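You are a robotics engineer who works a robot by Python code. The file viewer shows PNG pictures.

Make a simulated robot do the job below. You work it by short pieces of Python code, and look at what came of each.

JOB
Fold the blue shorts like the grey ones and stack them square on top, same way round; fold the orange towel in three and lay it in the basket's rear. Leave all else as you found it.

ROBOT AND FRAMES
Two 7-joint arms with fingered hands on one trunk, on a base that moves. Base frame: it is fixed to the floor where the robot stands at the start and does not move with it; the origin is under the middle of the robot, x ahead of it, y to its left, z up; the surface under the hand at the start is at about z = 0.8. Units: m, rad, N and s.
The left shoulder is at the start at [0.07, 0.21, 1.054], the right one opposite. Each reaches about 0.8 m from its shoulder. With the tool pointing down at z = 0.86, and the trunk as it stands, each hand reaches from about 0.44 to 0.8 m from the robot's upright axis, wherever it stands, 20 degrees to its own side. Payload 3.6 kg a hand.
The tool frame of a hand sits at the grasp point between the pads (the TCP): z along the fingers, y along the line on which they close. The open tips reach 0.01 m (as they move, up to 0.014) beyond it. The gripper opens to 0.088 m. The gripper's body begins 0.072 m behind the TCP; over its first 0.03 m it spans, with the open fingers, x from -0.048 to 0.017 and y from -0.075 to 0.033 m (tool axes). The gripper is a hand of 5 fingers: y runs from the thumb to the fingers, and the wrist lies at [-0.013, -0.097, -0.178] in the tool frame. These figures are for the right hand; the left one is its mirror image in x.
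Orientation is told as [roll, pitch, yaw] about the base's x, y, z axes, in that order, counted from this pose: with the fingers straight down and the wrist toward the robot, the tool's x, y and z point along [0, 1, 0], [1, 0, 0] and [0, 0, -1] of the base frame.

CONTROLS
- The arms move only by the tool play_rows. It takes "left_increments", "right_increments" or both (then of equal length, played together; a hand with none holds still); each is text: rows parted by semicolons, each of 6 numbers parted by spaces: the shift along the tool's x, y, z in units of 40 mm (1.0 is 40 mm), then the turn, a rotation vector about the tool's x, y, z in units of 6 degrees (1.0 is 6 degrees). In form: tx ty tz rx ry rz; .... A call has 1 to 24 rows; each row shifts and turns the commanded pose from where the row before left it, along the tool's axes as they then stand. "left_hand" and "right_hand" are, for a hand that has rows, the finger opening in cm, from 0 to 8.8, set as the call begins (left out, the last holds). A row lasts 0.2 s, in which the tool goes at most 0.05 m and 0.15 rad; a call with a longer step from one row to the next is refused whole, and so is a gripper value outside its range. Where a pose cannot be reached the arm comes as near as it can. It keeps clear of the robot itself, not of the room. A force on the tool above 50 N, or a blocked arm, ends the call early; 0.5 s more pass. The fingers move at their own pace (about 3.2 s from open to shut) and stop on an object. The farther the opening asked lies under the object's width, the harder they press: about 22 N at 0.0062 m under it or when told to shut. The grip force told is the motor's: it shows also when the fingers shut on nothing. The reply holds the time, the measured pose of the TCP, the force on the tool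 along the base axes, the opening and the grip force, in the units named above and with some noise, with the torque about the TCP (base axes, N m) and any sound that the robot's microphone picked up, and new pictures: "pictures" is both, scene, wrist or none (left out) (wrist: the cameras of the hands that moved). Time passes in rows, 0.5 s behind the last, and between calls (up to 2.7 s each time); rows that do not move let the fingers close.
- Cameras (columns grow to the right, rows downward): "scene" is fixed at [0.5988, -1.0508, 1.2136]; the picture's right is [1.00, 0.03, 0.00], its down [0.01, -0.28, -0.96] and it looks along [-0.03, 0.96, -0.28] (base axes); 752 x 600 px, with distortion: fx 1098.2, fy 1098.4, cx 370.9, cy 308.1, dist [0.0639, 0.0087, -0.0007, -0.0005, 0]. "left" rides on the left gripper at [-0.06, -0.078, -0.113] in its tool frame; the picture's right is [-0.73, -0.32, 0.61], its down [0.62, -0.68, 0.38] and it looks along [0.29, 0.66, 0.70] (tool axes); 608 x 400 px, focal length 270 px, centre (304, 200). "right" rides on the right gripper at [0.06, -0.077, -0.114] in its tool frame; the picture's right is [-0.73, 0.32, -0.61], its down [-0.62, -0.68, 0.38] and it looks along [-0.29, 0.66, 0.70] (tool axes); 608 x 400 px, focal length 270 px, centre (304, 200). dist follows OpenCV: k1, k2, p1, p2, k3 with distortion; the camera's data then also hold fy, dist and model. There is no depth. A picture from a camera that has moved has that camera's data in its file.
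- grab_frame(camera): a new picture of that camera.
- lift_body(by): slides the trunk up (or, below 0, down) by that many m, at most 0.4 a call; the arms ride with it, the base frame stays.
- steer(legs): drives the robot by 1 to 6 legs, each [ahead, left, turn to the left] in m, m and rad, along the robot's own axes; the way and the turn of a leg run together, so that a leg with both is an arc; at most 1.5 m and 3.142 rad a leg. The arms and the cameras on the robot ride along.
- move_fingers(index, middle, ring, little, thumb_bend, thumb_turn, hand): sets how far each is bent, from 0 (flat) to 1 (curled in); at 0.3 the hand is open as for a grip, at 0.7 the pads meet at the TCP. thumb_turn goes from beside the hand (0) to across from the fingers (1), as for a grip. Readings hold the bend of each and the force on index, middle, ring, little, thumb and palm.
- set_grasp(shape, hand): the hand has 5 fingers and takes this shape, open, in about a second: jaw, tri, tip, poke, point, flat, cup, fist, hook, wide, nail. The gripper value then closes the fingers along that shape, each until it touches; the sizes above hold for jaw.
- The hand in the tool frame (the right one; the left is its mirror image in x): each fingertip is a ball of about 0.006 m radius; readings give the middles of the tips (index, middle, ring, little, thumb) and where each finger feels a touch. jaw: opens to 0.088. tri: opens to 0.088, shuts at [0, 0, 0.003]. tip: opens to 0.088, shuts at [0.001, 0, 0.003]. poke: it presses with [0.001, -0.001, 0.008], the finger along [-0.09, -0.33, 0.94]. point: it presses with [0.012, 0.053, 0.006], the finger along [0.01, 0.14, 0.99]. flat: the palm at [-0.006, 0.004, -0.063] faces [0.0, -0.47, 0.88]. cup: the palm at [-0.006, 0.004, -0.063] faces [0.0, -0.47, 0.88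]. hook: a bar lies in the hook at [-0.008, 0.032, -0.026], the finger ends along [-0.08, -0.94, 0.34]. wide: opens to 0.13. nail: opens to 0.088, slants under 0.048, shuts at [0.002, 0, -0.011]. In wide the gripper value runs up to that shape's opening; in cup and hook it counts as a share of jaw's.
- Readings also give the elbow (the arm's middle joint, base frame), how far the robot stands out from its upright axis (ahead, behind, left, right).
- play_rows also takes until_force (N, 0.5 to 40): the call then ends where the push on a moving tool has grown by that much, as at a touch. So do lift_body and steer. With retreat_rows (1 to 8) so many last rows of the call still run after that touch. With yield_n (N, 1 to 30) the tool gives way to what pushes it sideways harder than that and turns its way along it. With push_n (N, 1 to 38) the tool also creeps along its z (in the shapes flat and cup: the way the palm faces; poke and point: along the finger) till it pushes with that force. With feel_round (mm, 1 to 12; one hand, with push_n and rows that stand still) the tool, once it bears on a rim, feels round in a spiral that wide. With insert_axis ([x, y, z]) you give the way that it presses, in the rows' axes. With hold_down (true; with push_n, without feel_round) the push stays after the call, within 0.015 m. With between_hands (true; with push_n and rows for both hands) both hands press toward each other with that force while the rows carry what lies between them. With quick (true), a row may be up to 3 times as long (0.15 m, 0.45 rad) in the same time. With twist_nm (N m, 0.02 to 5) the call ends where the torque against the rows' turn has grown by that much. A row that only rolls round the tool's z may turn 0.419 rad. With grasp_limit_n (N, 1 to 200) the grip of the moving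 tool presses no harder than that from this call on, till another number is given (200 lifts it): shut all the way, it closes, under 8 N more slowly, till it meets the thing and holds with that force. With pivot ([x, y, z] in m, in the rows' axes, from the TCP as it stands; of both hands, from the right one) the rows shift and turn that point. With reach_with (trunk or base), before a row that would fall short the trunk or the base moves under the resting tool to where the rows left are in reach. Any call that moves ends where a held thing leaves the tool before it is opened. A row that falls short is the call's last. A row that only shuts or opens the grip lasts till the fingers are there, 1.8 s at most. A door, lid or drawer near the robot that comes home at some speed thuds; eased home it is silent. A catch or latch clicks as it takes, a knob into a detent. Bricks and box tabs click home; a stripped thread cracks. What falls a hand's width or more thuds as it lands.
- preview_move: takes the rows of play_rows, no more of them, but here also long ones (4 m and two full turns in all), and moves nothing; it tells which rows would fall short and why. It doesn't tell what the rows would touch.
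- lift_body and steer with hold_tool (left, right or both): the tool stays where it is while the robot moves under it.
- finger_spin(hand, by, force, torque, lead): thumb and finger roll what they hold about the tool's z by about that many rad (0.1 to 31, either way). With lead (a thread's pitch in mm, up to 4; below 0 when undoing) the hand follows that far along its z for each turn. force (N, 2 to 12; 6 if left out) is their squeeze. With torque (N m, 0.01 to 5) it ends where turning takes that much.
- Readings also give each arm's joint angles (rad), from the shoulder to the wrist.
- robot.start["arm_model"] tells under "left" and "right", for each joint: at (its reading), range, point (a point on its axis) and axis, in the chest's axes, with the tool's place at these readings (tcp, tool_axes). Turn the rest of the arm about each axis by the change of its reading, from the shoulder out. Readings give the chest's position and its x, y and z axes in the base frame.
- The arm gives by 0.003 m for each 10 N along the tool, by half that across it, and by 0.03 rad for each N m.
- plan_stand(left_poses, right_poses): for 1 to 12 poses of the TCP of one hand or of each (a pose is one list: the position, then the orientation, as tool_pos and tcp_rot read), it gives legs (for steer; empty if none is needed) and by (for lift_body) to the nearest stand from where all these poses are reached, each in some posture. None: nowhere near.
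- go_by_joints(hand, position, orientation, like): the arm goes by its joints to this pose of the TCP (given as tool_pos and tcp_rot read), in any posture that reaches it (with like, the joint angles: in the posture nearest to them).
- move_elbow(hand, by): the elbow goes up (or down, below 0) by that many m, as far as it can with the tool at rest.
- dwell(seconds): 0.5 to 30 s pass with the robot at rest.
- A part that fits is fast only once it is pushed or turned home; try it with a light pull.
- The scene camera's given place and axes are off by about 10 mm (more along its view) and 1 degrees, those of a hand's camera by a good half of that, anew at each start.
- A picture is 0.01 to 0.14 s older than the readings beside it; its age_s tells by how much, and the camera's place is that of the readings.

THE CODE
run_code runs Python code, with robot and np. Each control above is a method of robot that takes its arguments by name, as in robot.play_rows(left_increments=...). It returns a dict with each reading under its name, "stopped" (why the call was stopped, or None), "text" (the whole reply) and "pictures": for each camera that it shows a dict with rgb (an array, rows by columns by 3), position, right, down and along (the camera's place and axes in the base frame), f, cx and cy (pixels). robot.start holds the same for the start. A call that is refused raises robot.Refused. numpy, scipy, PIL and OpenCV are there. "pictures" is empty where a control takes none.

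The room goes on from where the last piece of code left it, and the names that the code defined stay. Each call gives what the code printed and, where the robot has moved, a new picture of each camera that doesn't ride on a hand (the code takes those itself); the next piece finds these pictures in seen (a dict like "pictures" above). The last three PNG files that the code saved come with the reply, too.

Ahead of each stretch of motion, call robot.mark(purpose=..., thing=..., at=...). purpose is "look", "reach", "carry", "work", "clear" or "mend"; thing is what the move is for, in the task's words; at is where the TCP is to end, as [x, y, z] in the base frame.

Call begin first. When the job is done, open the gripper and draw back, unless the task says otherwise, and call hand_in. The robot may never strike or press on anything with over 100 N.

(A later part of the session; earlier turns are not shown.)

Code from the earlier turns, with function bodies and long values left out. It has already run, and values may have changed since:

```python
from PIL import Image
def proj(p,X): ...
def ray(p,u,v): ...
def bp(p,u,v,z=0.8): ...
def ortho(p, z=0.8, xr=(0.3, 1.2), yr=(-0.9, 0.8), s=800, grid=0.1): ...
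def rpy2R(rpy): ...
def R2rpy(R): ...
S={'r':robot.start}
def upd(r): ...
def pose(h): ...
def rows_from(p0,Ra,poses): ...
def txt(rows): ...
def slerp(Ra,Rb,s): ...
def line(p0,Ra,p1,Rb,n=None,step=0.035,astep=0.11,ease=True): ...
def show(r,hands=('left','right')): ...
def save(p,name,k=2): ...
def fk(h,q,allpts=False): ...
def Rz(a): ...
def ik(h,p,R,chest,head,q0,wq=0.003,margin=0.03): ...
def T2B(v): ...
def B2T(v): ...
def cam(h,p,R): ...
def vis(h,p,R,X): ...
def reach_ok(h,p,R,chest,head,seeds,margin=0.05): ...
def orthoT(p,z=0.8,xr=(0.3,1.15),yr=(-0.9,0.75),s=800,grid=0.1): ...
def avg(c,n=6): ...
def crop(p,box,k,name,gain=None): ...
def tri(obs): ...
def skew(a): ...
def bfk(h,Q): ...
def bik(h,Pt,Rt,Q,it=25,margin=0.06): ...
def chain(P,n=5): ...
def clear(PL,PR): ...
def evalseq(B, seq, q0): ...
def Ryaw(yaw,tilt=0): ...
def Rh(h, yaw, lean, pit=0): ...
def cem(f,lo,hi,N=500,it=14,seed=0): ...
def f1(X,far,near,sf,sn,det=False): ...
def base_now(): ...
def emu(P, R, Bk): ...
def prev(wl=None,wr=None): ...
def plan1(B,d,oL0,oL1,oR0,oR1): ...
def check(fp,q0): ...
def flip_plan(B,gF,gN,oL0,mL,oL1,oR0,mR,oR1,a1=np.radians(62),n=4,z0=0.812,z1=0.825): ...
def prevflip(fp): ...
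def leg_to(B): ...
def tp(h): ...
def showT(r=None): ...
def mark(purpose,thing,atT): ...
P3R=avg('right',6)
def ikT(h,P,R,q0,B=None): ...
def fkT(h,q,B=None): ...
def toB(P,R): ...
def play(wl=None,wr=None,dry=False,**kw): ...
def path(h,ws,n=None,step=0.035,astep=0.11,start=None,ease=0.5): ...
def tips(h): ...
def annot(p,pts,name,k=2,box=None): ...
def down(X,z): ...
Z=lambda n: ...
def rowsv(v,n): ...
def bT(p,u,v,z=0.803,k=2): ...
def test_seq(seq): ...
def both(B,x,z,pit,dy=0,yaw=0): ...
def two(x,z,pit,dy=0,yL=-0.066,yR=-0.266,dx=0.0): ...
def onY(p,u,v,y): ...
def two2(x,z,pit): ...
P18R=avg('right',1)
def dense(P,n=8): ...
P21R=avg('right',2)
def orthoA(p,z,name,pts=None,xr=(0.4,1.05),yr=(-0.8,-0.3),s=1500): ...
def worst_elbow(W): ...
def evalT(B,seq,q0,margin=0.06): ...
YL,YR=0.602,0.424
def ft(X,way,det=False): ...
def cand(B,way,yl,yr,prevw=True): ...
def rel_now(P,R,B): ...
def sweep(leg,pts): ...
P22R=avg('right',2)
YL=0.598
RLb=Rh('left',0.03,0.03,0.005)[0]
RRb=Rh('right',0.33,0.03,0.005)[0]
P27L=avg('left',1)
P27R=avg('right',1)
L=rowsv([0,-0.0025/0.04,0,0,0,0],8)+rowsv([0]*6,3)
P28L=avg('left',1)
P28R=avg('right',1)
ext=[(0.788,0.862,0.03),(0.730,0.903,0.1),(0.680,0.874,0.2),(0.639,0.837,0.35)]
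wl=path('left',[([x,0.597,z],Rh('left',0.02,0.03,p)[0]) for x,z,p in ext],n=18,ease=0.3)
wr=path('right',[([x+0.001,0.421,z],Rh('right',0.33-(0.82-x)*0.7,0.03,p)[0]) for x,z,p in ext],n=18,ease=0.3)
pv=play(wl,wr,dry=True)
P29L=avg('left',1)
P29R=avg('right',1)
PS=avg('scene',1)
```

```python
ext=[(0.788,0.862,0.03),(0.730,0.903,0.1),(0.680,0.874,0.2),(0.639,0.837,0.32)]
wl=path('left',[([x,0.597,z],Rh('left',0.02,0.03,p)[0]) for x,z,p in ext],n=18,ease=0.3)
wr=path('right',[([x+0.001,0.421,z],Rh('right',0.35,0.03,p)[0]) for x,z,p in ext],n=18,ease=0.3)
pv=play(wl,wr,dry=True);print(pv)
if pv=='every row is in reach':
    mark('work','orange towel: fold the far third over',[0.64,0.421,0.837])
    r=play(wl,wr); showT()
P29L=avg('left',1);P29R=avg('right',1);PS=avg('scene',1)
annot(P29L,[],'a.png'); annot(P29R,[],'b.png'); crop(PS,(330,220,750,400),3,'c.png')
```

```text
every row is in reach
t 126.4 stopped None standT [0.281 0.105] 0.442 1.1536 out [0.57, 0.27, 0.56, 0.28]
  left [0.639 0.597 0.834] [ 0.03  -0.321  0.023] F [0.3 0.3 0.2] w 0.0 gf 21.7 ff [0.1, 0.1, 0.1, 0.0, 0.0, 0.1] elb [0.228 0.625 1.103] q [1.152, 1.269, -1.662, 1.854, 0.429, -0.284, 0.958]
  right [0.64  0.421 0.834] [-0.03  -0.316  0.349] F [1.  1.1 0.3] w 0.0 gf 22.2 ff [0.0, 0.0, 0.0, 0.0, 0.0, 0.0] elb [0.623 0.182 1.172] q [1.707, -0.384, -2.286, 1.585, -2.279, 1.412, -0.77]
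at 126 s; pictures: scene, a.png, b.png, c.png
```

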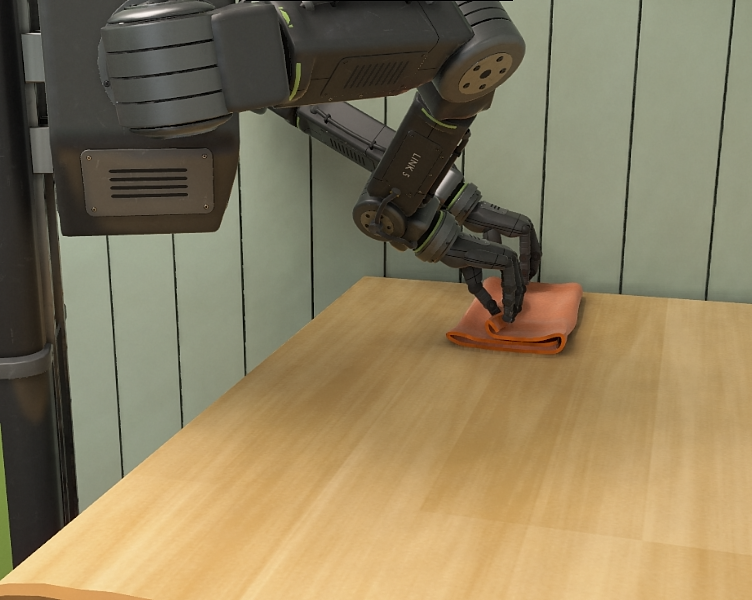

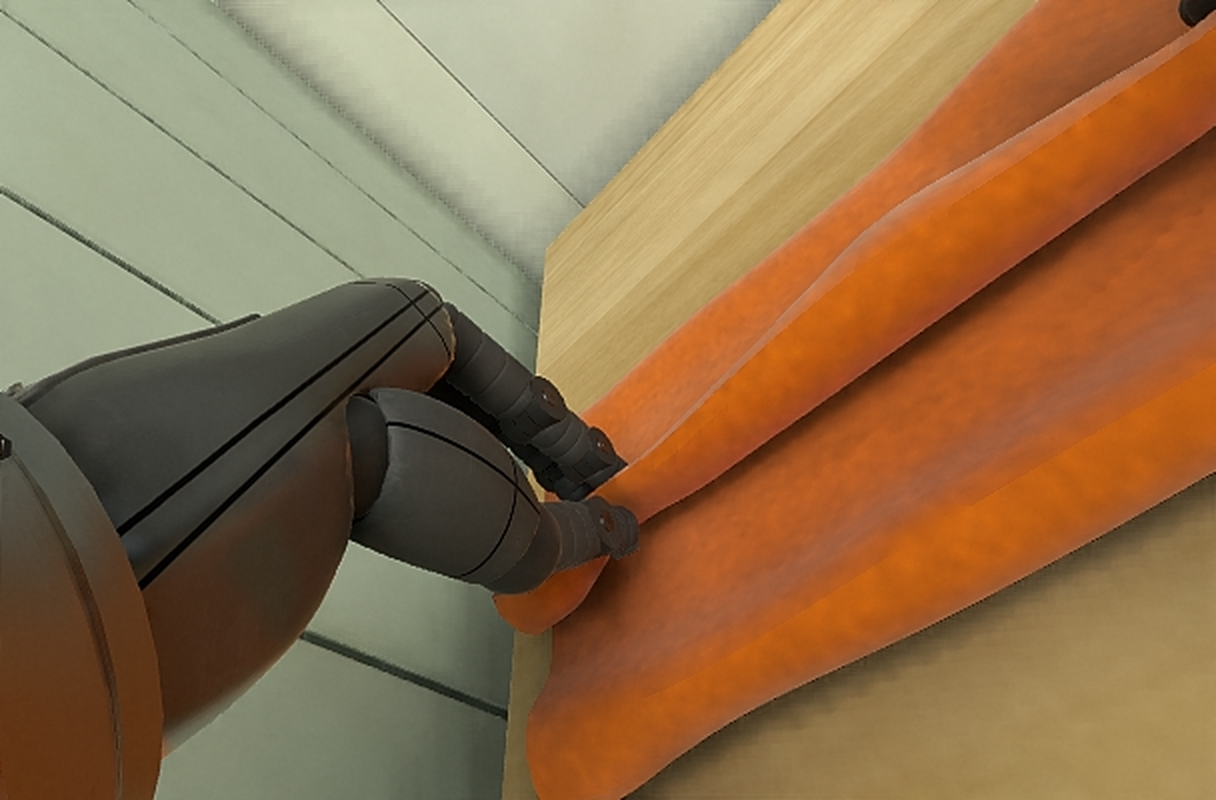

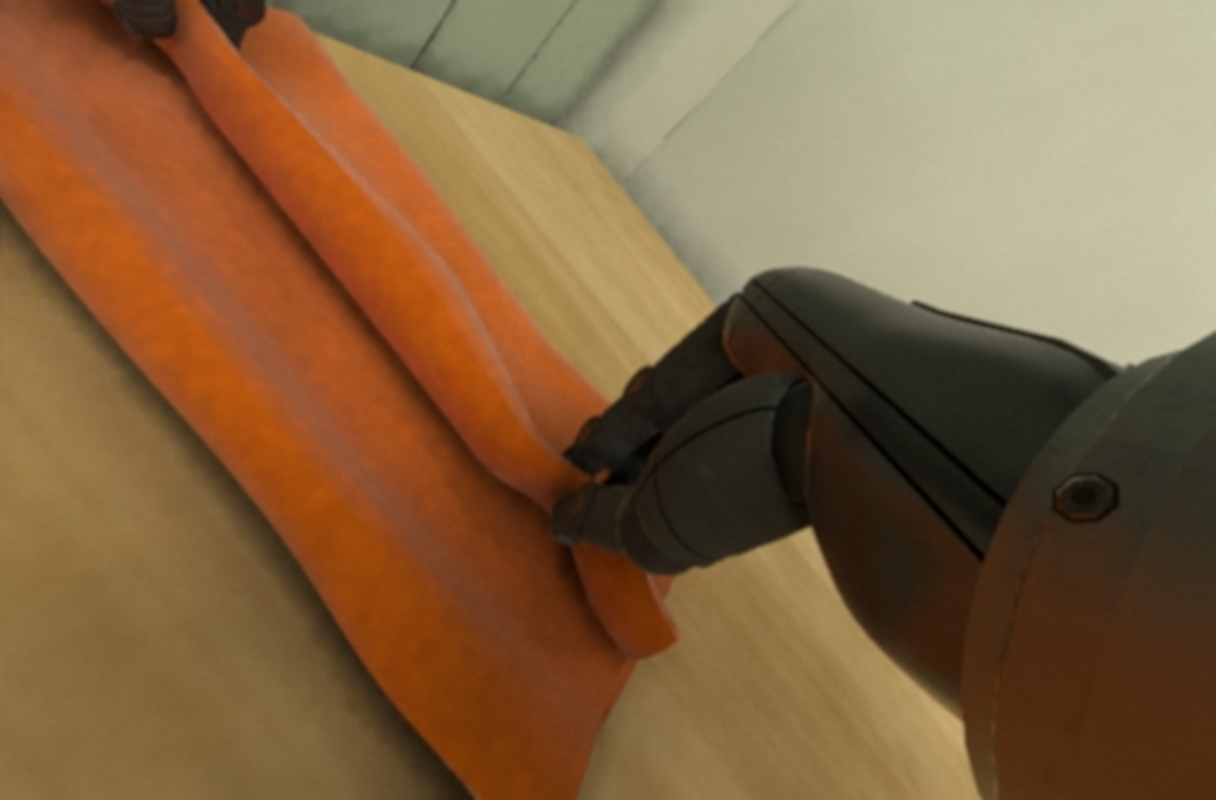

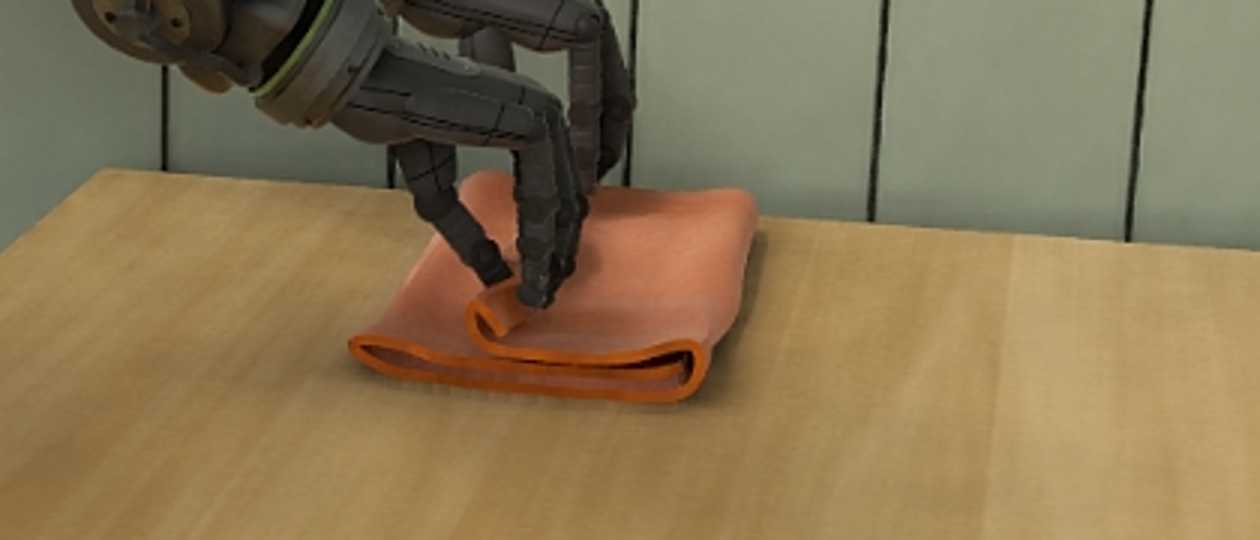

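```python
mark('clear','orange towel',[0.65,0.421,0.89])
wl=path('left',[([0.638,0.597,0.846],Rh('left',0.02,0.03,0.3)[0])],n=6,ease=0); wr=path('right',[([0.639,0.421,0.846],Rh('right',0.36,0.03,0.3)[0])],n=6,ease=0)
wl+=path('left',[([0.648,0.597,0.895],Rh('left',0.03,0.03,0.1)[0])],n=5,start=wl[-1]); wr+=path('right',[([0.648,0.421,0.895],Rh('right',0.36,0.03,0.1)[0])],n=5,start=wr[-1])
pv=play(wl,wr,dry=True);print(pv)
if pv=='every row is in reach':
    r=play(wl,wr,left_hand=4.5,right_hand=4.5); showT()
P30L=avg('left',1);P30R=avg('right',1);PS=avg('scene',1)
annot(P30L,[],'a.png'); crop(PS,(330,220,750,400),3,'c.png')
a=orthoA(P30L,0.815,None,None,xr=(0.5,0.85),yr=(0.3,0.75));b_=orthoA(P30R,0.815,None,None,xr=(0.5,0.85),yr=(0.3,0.75))
im=Image.new('RGB',(a.width*2,a.height));im.paste(a,(0,0));im.paste(b_,(a.width,0));im.save('b.png')
```

```text
every row is in reach
t 129.1 stopped None standT [0.281 0.105] 0.442 1.1539 out [0.6, 0.27, 0.56, 0.27]
  left [0.648 0.598 0.895] [ 0.028 -0.099  0.028] F [ 0.7  0.4 -1.5] w 0.0445 gf 0.1 ff [0.0, 0.1, 0.0, 0.0, 0.0, 0.1] elb [0.252 0.629 1.147] q [1.585, 1.218, -1.874, 1.862, 1.148, -0.59, 0.449]
  right [0.648 0.421 0.895] [-0.031 -0.1    0.358] F [-0.2  0.6 -0.3] w 0.0448 gf 0.0 ff [0.0, 0.1, 0.0, 0.1, 0.0, 0.0] elb [0.666 0.139 1.189] q [1.728, -0.168, -2.0, 1.632, -2.15, 1.414, -1.103]
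at 129 s; pictures: scene, a.png, c.png, b.png
```

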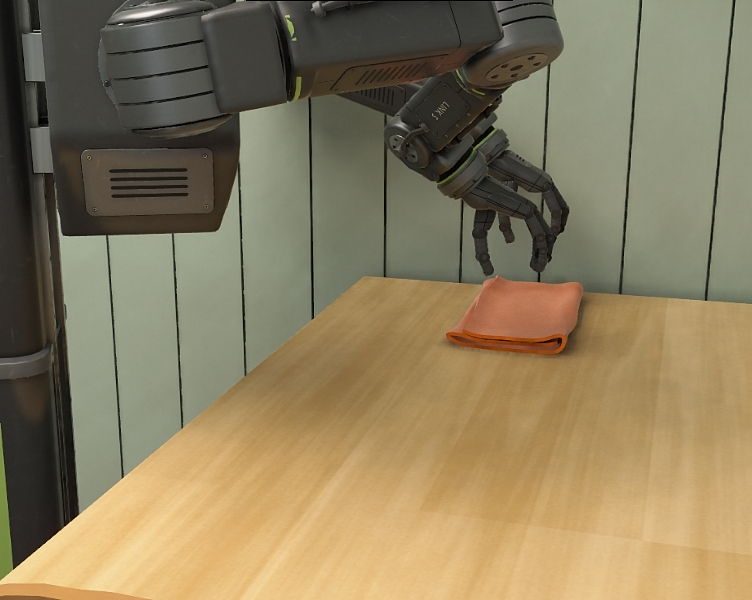

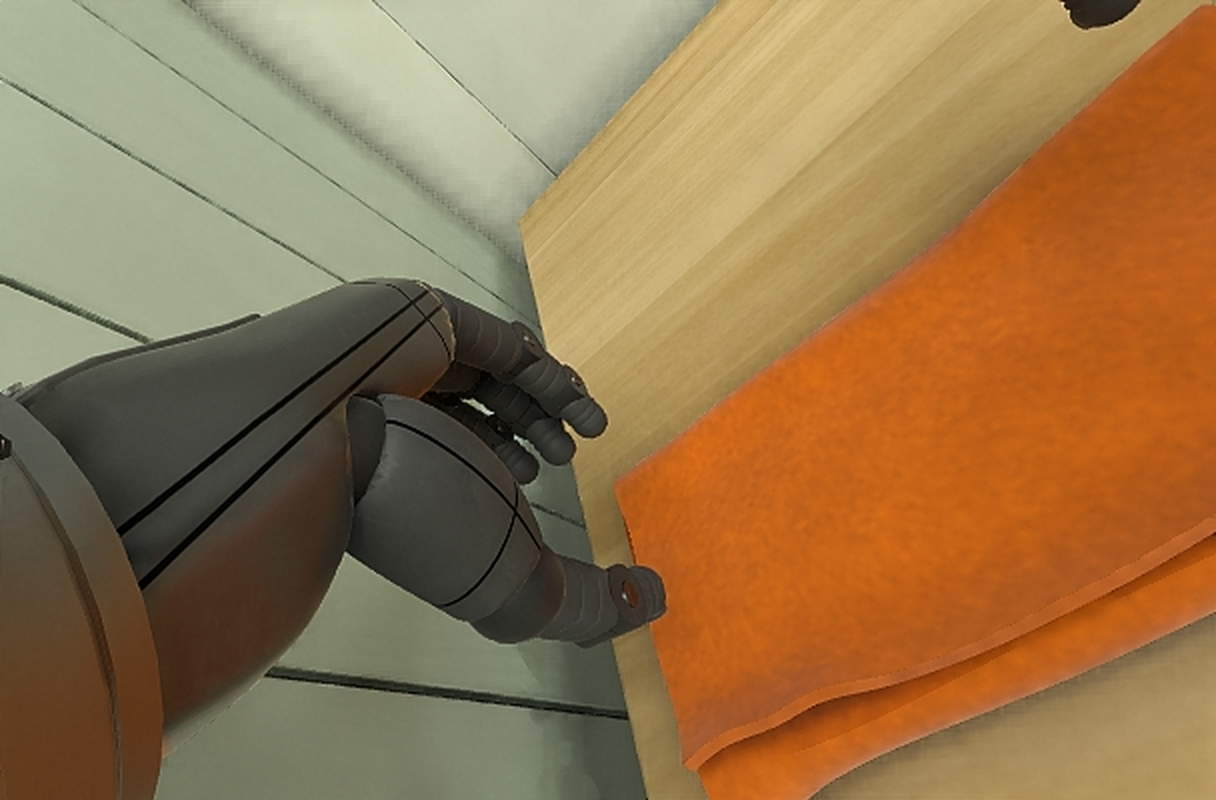

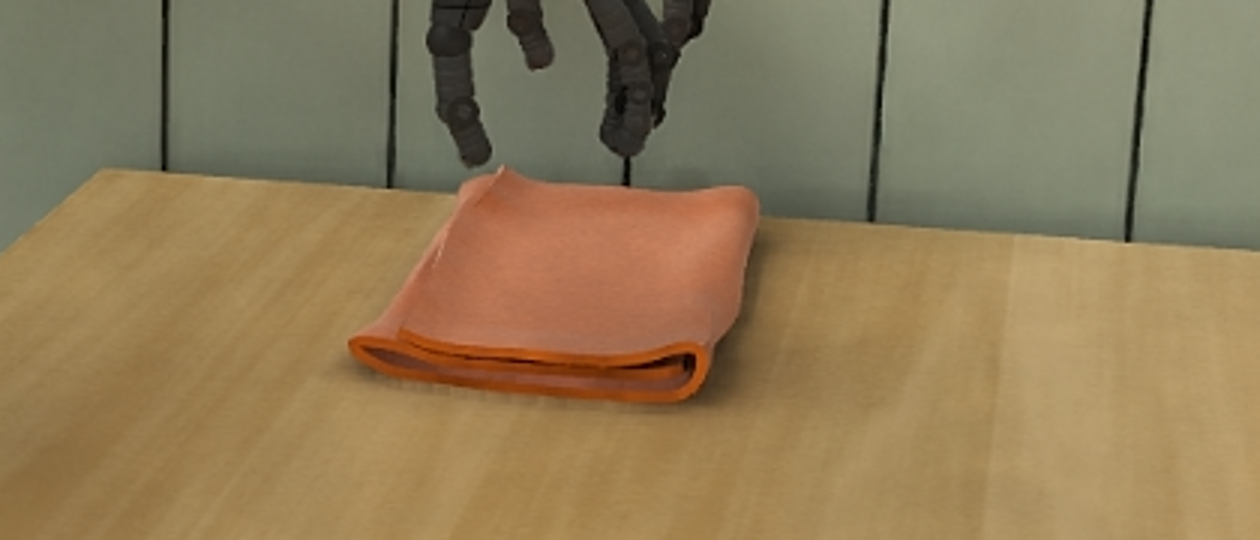

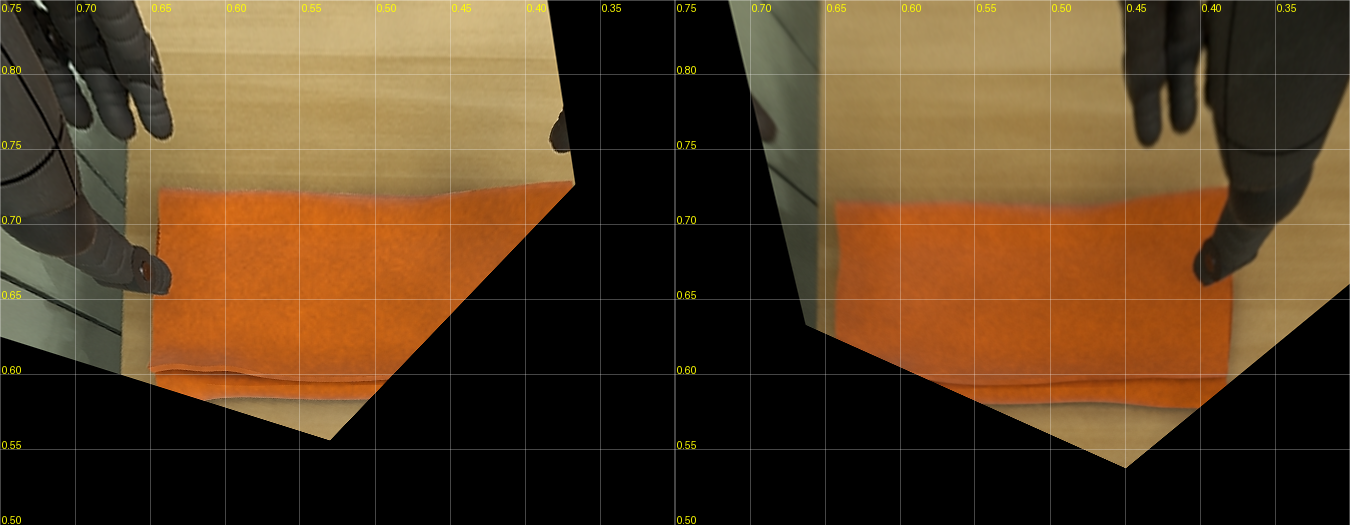

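```python
crop(P22R,(0,240,240,400),5,'a.png',(10,130))
for z in [0.1,0.2,0.3]:
    out=[]
    for u,v in [(215,798),(270,778),(320,762)]:
        X=bT(P22R,u,v,z); q=Rz(-0.824)@(X-[0.233,0.105,0]); out.append((q[:2].round(3),round(float(np.hypot(*q[:2])),3)))
    print(z,out)
print('leg',bT(P22R,50,597,0.0))
for z in [0.8]:
    print('gap',bT(P21R,598,790,z),bT(P21R,620,790,z),bT(P21R,640,790,z), bT(P18R,490,790,z),bT(P18R,520,785,z))
crop(P21R,(250,280,400,400),6,'b.png')
crop(P3R,(100,290,420,400),4,'c.png')
```

```text
0.1 [(array([0.221, 0.047]), 0.226), (array([ 0.222, -0.011]), 0.222), (array([ 0.219, -0.07 ]), 0.23)]
0.2 [(array([0.236, 0.059]), 0.244), (array([0.237, 0.007]), 0.237), (array([ 0.234, -0.046]), 0.239)]
0.3 [(array([0.251, 0.071]), 0.261), (array([0.251, 0.025]), 0.253), (array([ 0.25 , -0.022]), 0.25)]
leg [0.417 0.62  0.   ]
gap [ 0.531 -0.829  0.8  ] [ 0.536 -0.846  0.8  ] [ 0.542 -0.862  0.8  ] [ 0.595 -0.825  0.8  ] [ 0.608 -0.852  0.8  ]
at 129 s; pictures: a.png, b.png, c.png
```

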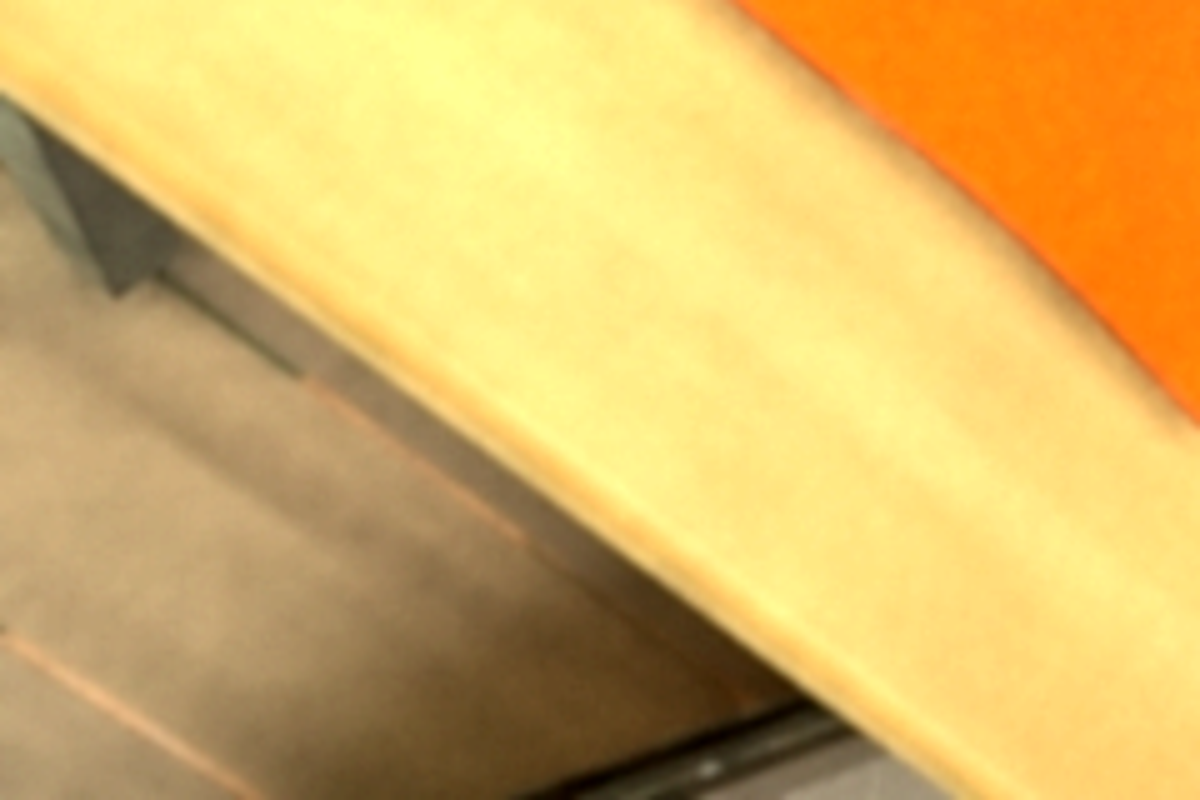

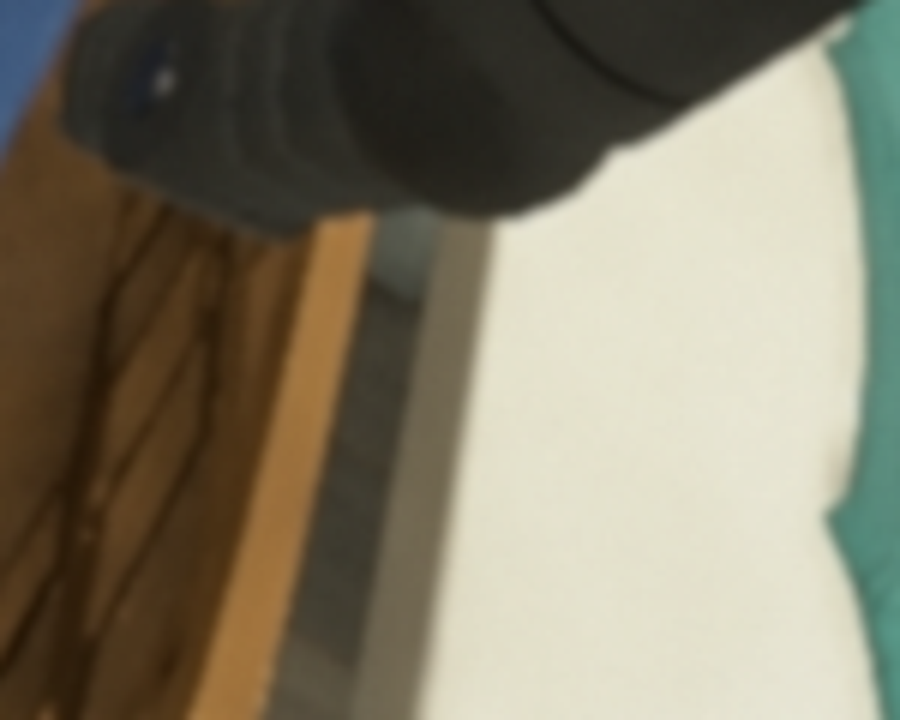

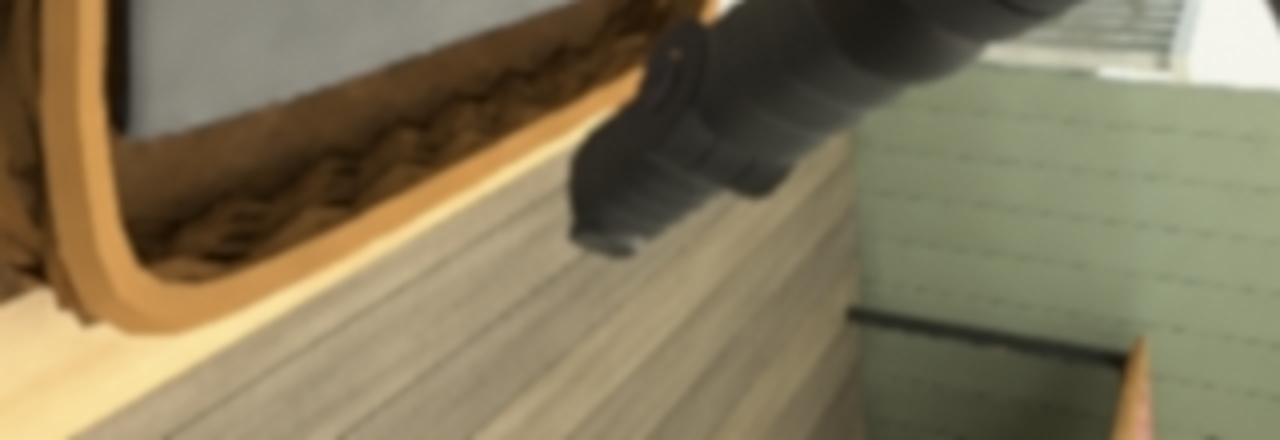

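```python
b,hd,cz=base_now(); Bn=np.array([b[0],b[1],hd,cz])
qLn=np.array(S['r']['left_joint angles']);qRn=np.array(S['r']['right_joint angles'])
wayC=[(0.602,0.86,0.04),(0.602,0.812,0.04),(0.627,0.812,0.04),(0.65,0.9,0.1),(0.68,1.0,0.2)]
for B in [Bn[:3],[0.24,0.10,0.5],[0.25,0.10,0.62],[0.24,0.10,0.7]]:
  for yr in [0.1,0.25,0.4]:
    d=ft(np.array([[*B,cz,0.0,yr]]),wayC,det=True); Bk=np.r_[B,cz]
    print(np.array(B),yr,d[0].round(3),d[2].round(3),[t[:75] for t in test_seq([(Bk,[x,YL,z],Rh('left',0.0,0.03,p)[0],[x,YR,z],Rh('right',yr,0.03,p)[0]) for x,z,p in wayC])])
wayD=[(0.80,1.0,0.3),(0.945,0.94,0.4),(0.935,0.90,0.4),(0.845,0.828,0.35),(0.845,0.95,0.2)]
for B in [[0.22,-0.39,-0.1],[0.25,-0.39,-0.1],[0.24,-0.38,-0.15]]:
  for yr in [0.1,0.3]:
    Bk=np.r_[B,cz]
    print(B,yr,[t[:75] for t in test_seq([(Bk,[x,-0.478,z],Rh('left',0.0,0.03,p)[0],[x,-0.654,z],Rh('right',yr,0.03,p)[0]) for x,z,p in wayD])])
```

```text
[0.281 0.105 0.442] 0.1 [0.015] [0.631] ['every row is in reach']
[0.281 0.105 0.442] 0.25 [0.004] [0.631] ['every row is in reach']
[0.281 0.105 0.442] 0.4 [0.] [0.631] ['every row is in reach']
[0.24 0.1  0.5 ] 0.1 [0.] [0.623] ['every row is in reach']
[0.24 0.1  0.5 ] 0.25 [0.] [0.623] ['every row is in reach']
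[0.24 0.1  0.5 ] 0.4 [0.] [0.623] ['every row is in reach']
[0.25 0.1  0.62] 0.1 [0.] [0.614] ['every row is in reach']
[0.25 0.1  0.62] 0.25 [0.] [0.614] ['every row is in reach']
[0.25 0.1  0.62] 0.4 [0.] [0.614] ['every row is in reach']
[0.24 0.1  0.7 ] 0.1 [0.] [0.604] ['every row is in reach']
[0.24 0.1  0.7 ] 0.25 [0.] [0.604] ['every row is in reach']
[0.24 0.1  0.7 ] 0.4 [0.] [0.604] ['every row is in reach']
[0.22, -0.39, -0.1] 0.1 ['every row is in reach']
[0.22, -0.39, -0.1] 0.3 ['every row is in reach']
[0.25, -0.39, -0.1] 0.1 ['every row is in reach']
[0.25, -0.39, -0.1] 0.3 ['every row is in reach']
[0.24, -0.38, -0.15] 0.1 ['every row is in reach']
[0.24, -0.38, -0.15] 0.3 ['every row is in reach']
at 129 s; pictures: scene
```

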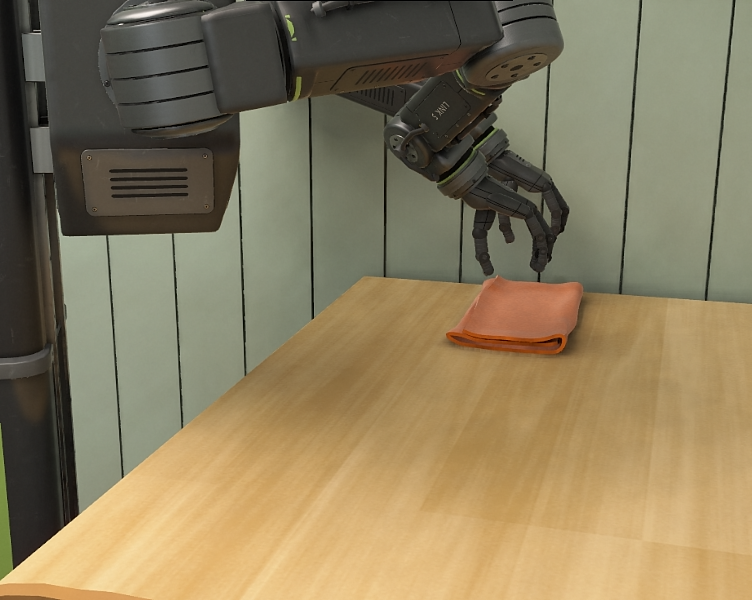

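```python
RLc=Rh('left',0.0,0.03,0.065)[0]; RRc=Rh('right',0.2,0.03,0.065)[0]
mark('reach','orange towel, folded',[0.6,0.426,0.812])
wl=path('left',[([0.608,0.598,0.855],RLc),([0.602,0.598,0.822],RLc)],n=7);wr=path('right',[([0.606,0.425,0.855],RRc),([0.599,0.426,0.822],RRc)],n=7)
pv=play(wl,wr,dry=True);print(pv)
if pv=='every row is in reach':
    r=play(wl,wr,left_hand=5.8,right_hand=5.8)
    r=upd(robot.play_rows(left_increments=Z(6),right_increments=Z(6),push_n=8)); showT(); print(tips('left'),tips('right'))
P31L=avg('left',1);P31R=avg('right',1);PS=avg('scene',1)
annot(P31L,[],'a.png'); annot(P31R,[],'b.png'); crop(PS,(330,220,750,400),3,'c.png')
```

```text
every row is in reach
t 132.7 stopped None standT [0.279 0.104] 0.442 1.1526 out [0.56, 0.27, 0.56, 0.28]
  left [0.602 0.598 0.815] [ 0.028 -0.077  0.003] F [-0.6  1.1  6.1] w 0.0572 gf 0.1 ff [0.0, 0.1, 0.0, 0.0, 0.1, 0.0] elb [0.235 0.628 1.124] q [1.408, 1.265, -1.923, 1.855, 0.96, -0.424, 0.513]
  right [0.6   0.426 0.815] [-0.031 -0.075  0.197] F [-1.9 -1.3  6.5] w 0.0568 gf 0.1 ff [0.0, 0.0, 0.0, 0.0, 0.0, 0.0] elb [0.619 0.186 1.147] q [1.611, -0.398, -2.168, 1.443, -2.066, 1.407, -0.869]
[[0.638 0.594 0.815]
 [0.638 0.607 0.815]
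 [0.638 0.621 0.819]
 [0.638 0.634 0.829]
 [0.567 0.597 0.81 ]] [[0.633 0.438 0.815]
 [0.635 0.424 0.814]
 [0.638 0.41  0.818]
 [0.639 0.399 0.829]
 [0.565 0.42  0.811]]
at 133 s; pictures: scene, a.png, b.png, c.png
```

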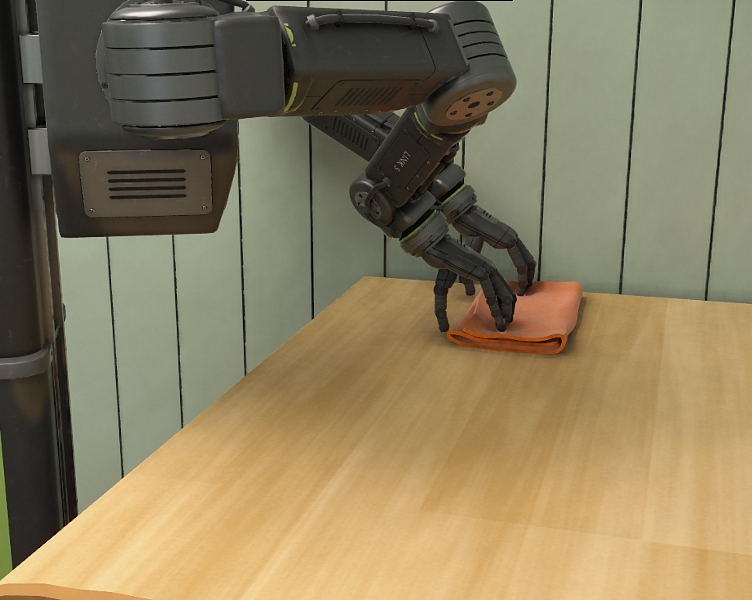

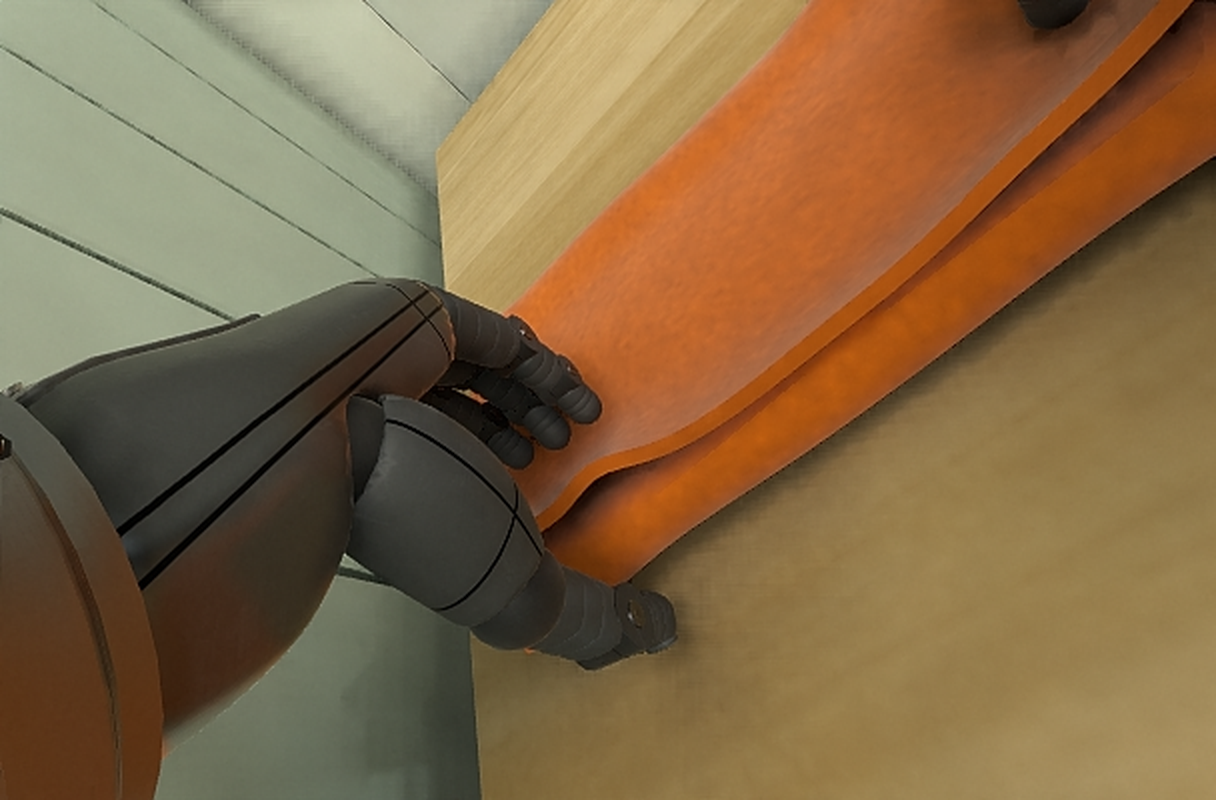

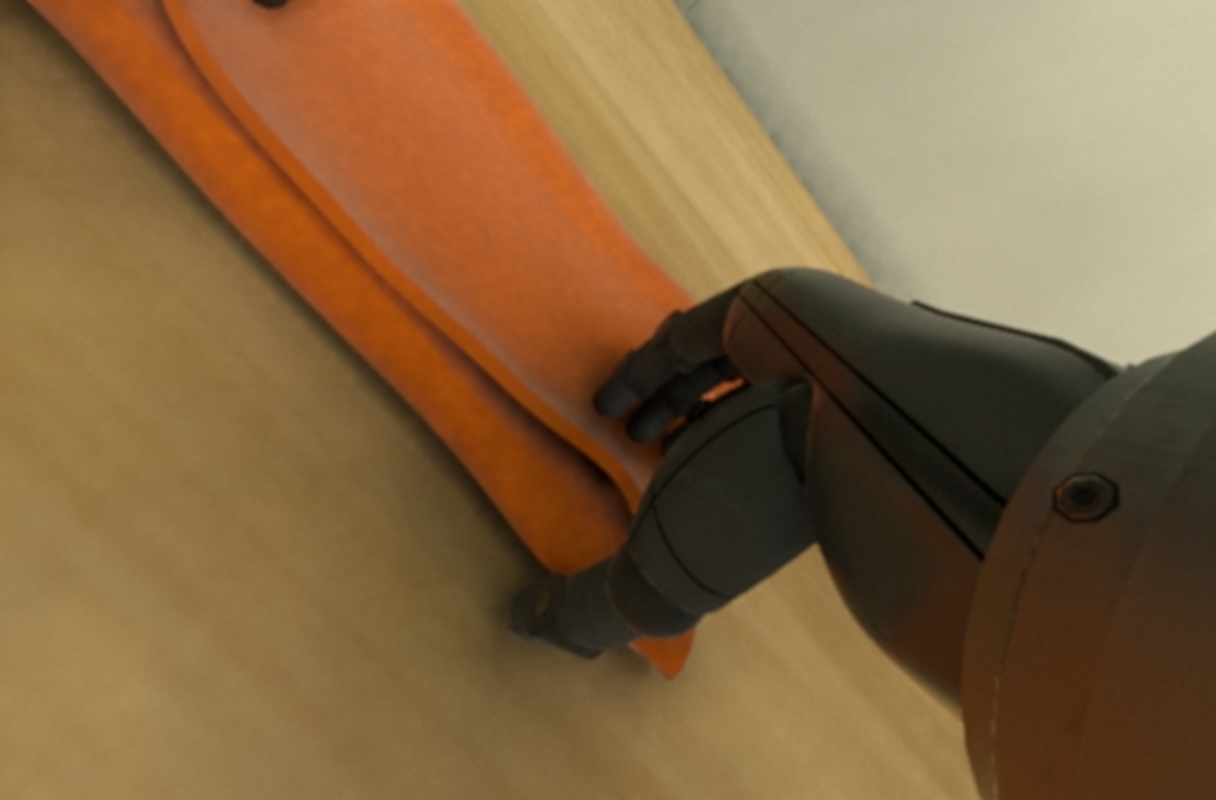

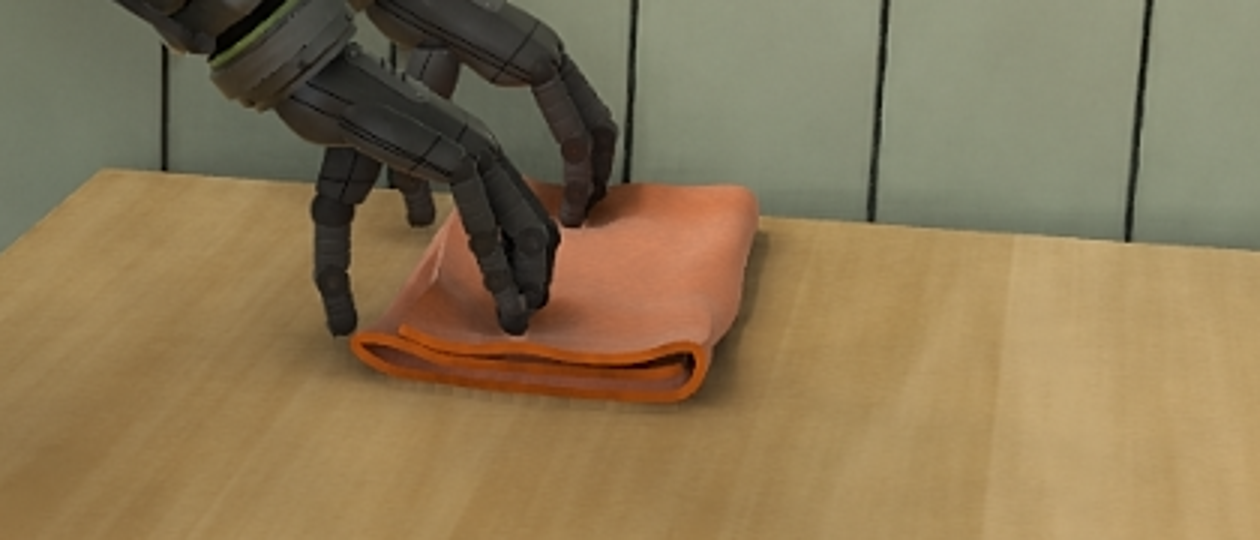

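```python
pl,Rl=tp('left');pr,Rr=tp('right')
n=10; wl=[];wr=[]
for k in range(1,n+4):
    s=min(k/n,1); pit=0.075+0.045*min(k/2,1)+0.06*s
    wl.append((pl+[0.027*s,0,0],Rh('left',0.0,0.03,pit)[0])); wr.append((pr+[0.0265*s,0.004*s,0],Rh('right',0.2+0.04*s,0.03,pit)[0]))
pv=play(wl,wr,dry=True);print(pv)
if pv=='every row is in reach':
    mark('work','orange towel: pinch the folded edge',[0.627,0.43,0.815])
    r=play(wl,wr,left_hand=0,right_hand=0,push_n=8); showT(); print(tips('left'),tips('right'))
P32L=avg('left',1);P32R=avg('right',1);PS=avg('scene',1)
annot(P32L,[],'a.png'); annot(P32R,[],'b.png'); crop(PS,(330,220,750,400),3,'c.png')
```

```text
every row is in reach
t 135.9 stopped None standT [0.279 0.104] 0.442 1.1525 out [0.58, 0.27, 0.56, 0.28]
  left [0.63  0.598 0.817] [ 0.035 -0.173 -0.004] F [ 0.1 -0.6  9.4] w 0.0066 gf 22.4 ff [0.0, 0.1, 0.0, 0.1, 0.0, 0.0] elb [0.246 0.628 1.113] q [1.328, 1.222, -1.85, 1.806, 0.808, -0.344, 0.635]
  right [0.626 0.43  0.816] [-0.03  -0.178  0.246] F [0.2 0.9 6.1] w 0.0045 gf 22.5 ff [0.0, 0.1, 0.0, 0.0, 0.0, 0.0] elb [0.619 0.186 1.15 ] q [1.627, -0.4, -2.229, 1.443, -2.152, 1.388, -0.857]
[[0.635 0.591 0.814]
 [0.636 0.606 0.815]
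 [0.632 0.622 0.817]
 [0.662 0.633 0.832]
 [0.614 0.598 0.81 ]] [[0.631 0.437 0.814]
 [0.636 0.423 0.815]
 [0.636 0.407 0.817]
 [0.636 0.395 0.828]
 [0.613 0.429 0.811]]
at 137 s; pictures: scene, a.png, b.png, c.png
```

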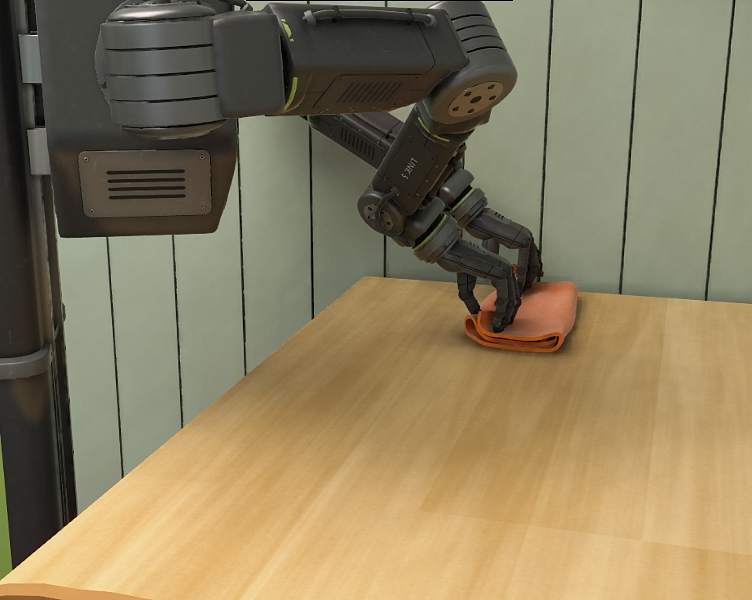

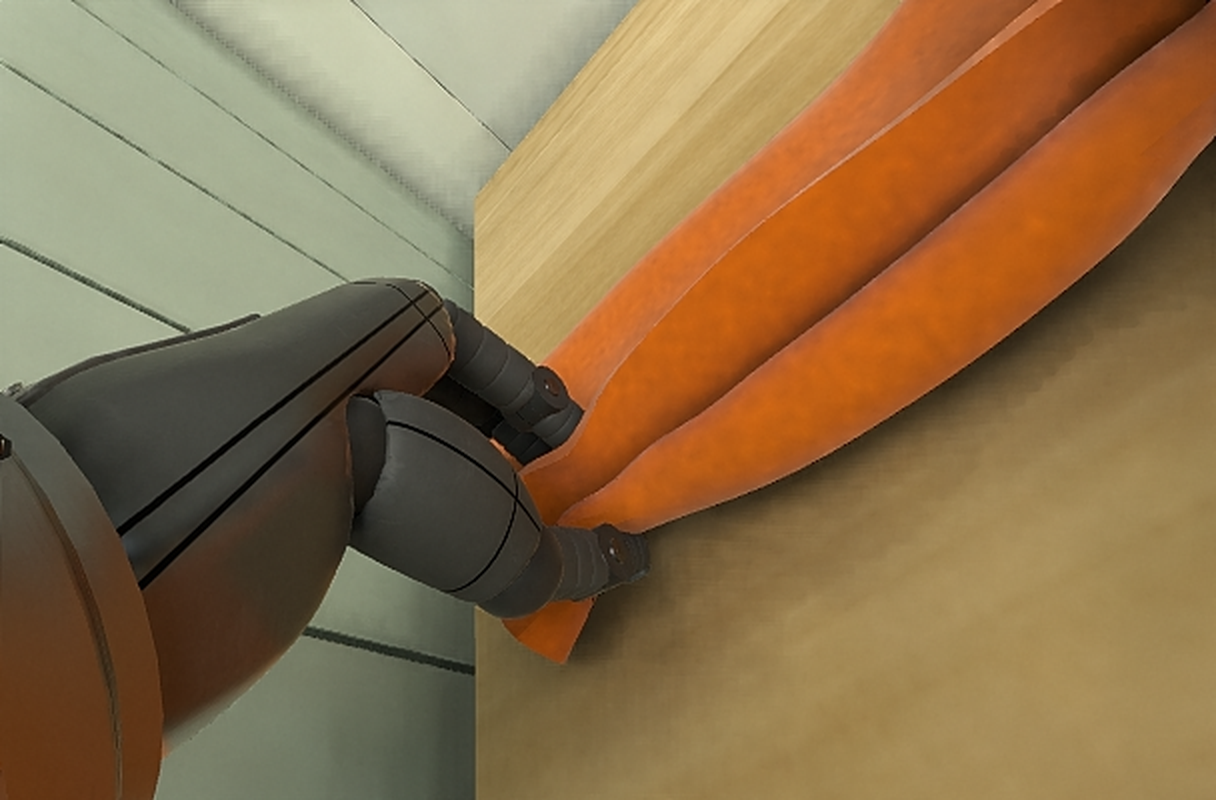

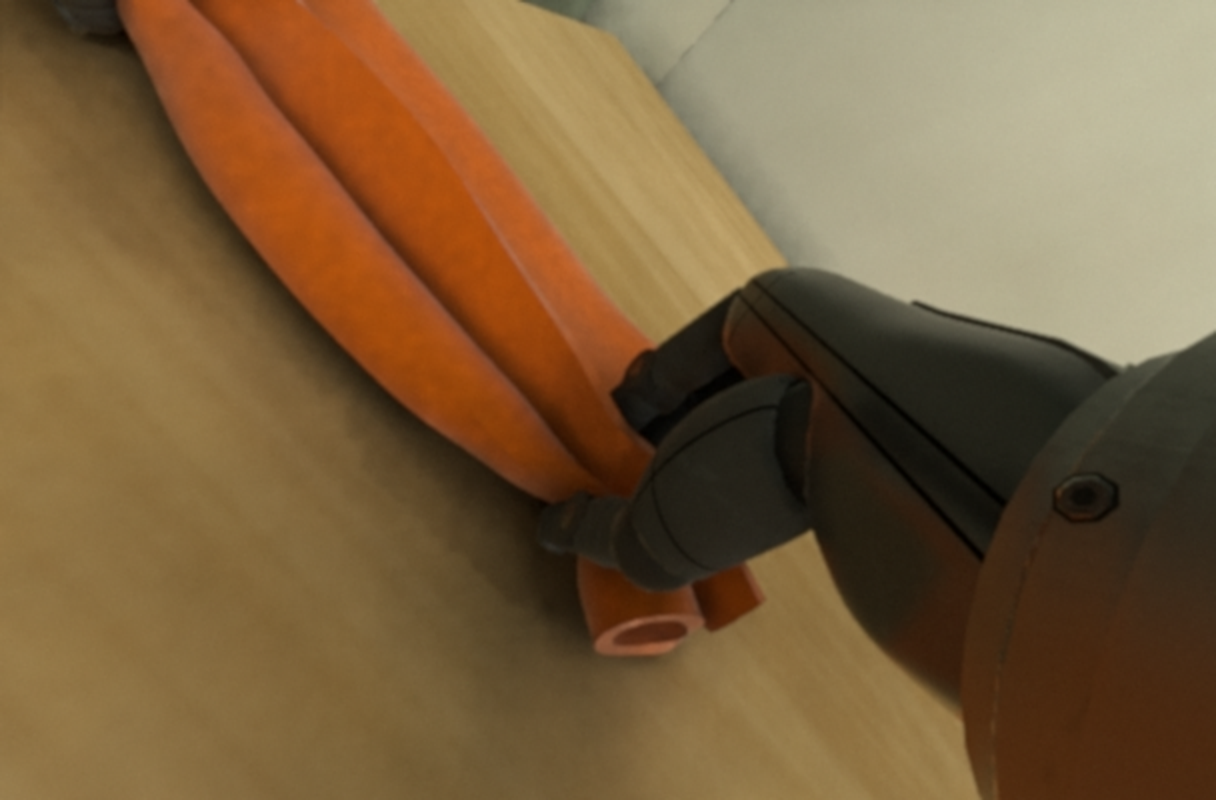

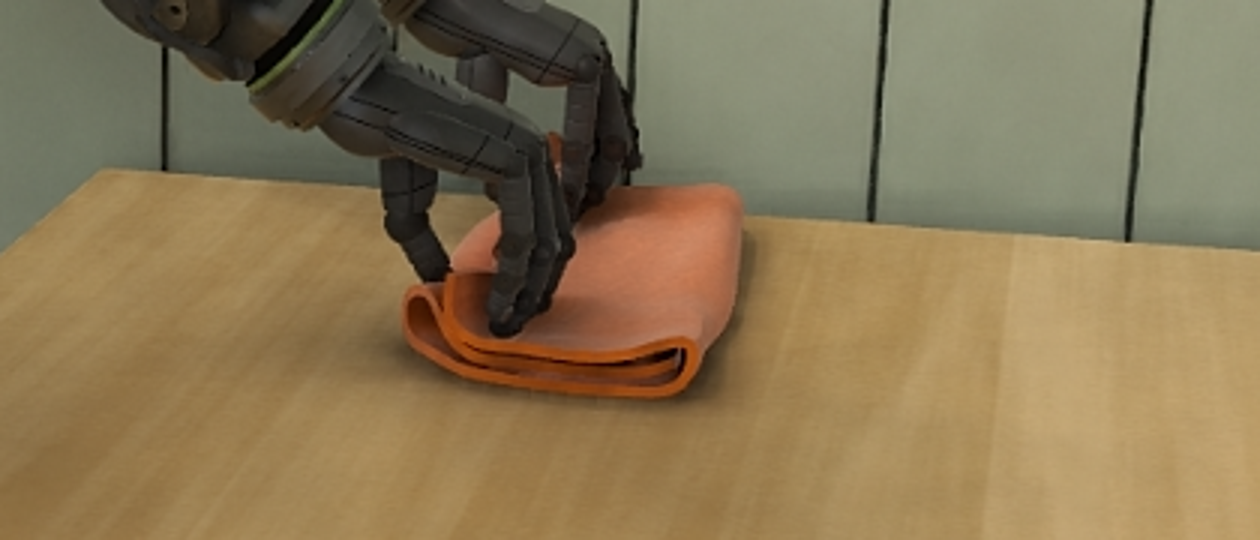

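```python
pl,Rl=tp('left');pr,Rr=tp('right')
def rigid(mid,dyaw,pit):
    m0=(pl+pr)/2; M=Rz(dyaw)
    return (np.array(mid)+M@(pl-m0),Rh('left',0.0+dyaw,0.03,pit)[0]),(np.array(mid)+M@(pr-m0),Rh('right',0.245+dyaw,0.03,pit)[0])
ws=[rigid([0.655,0.51,0.88],0,0.2),rigid([0.70,0.46,0.995],0.15,0.25)]
wl=path('left',[w[0] for w in ws],n=13);wr=path('right',[w[1] for w in ws],n=13)
pv=play(wl,wr,dry=True);print(pv)
if pv=='every row is in reach':
    mark('carry','orange towel to the basket',[0.845,-0.65,0.83])
    r=play(wl,wr); showT()
P33L=avg('left',1);P33R=avg('right',1);PS=avg('scene',1)
annot(P33L,[],'a.png'); annot(P33R,[],'b.png'); crop(PS,(400,100,700,350),3.5,'c.png')
```

```text
every row is in reach
t 139.8 stopped None standT [0.281 0.105] 0.442 1.1526 out [0.6, 0.27, 0.55, 0.27]
  left [0.69  0.544 0.991] [ 0.03  -0.244  0.15 ] F [ 0.4 -0.5 -1.6] w 0.0 gf 21.7 ff [0.1, 0.0, 0.0, 0.0, 0.0, 0.0] elb [0.277 0.628 1.161] q [1.648, 1.141, -1.696, 2.039, 0.906, -0.841, 0.878]
  right [0.713 0.376 0.991] [-0.026 -0.242  0.387] F [-0.7  2.1 -0.3] w 0.0 gf 22.0 ff [0.0, 0.1, 0.1, 0.0, 0.0, 0.0] elb [0.667 0.08  1.297] q [2.108, 0.002, -2.11, 1.862, -2.068, 1.253, -1.072]
at 140 s; pictures: scene, a.png, b.png, c.png
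```

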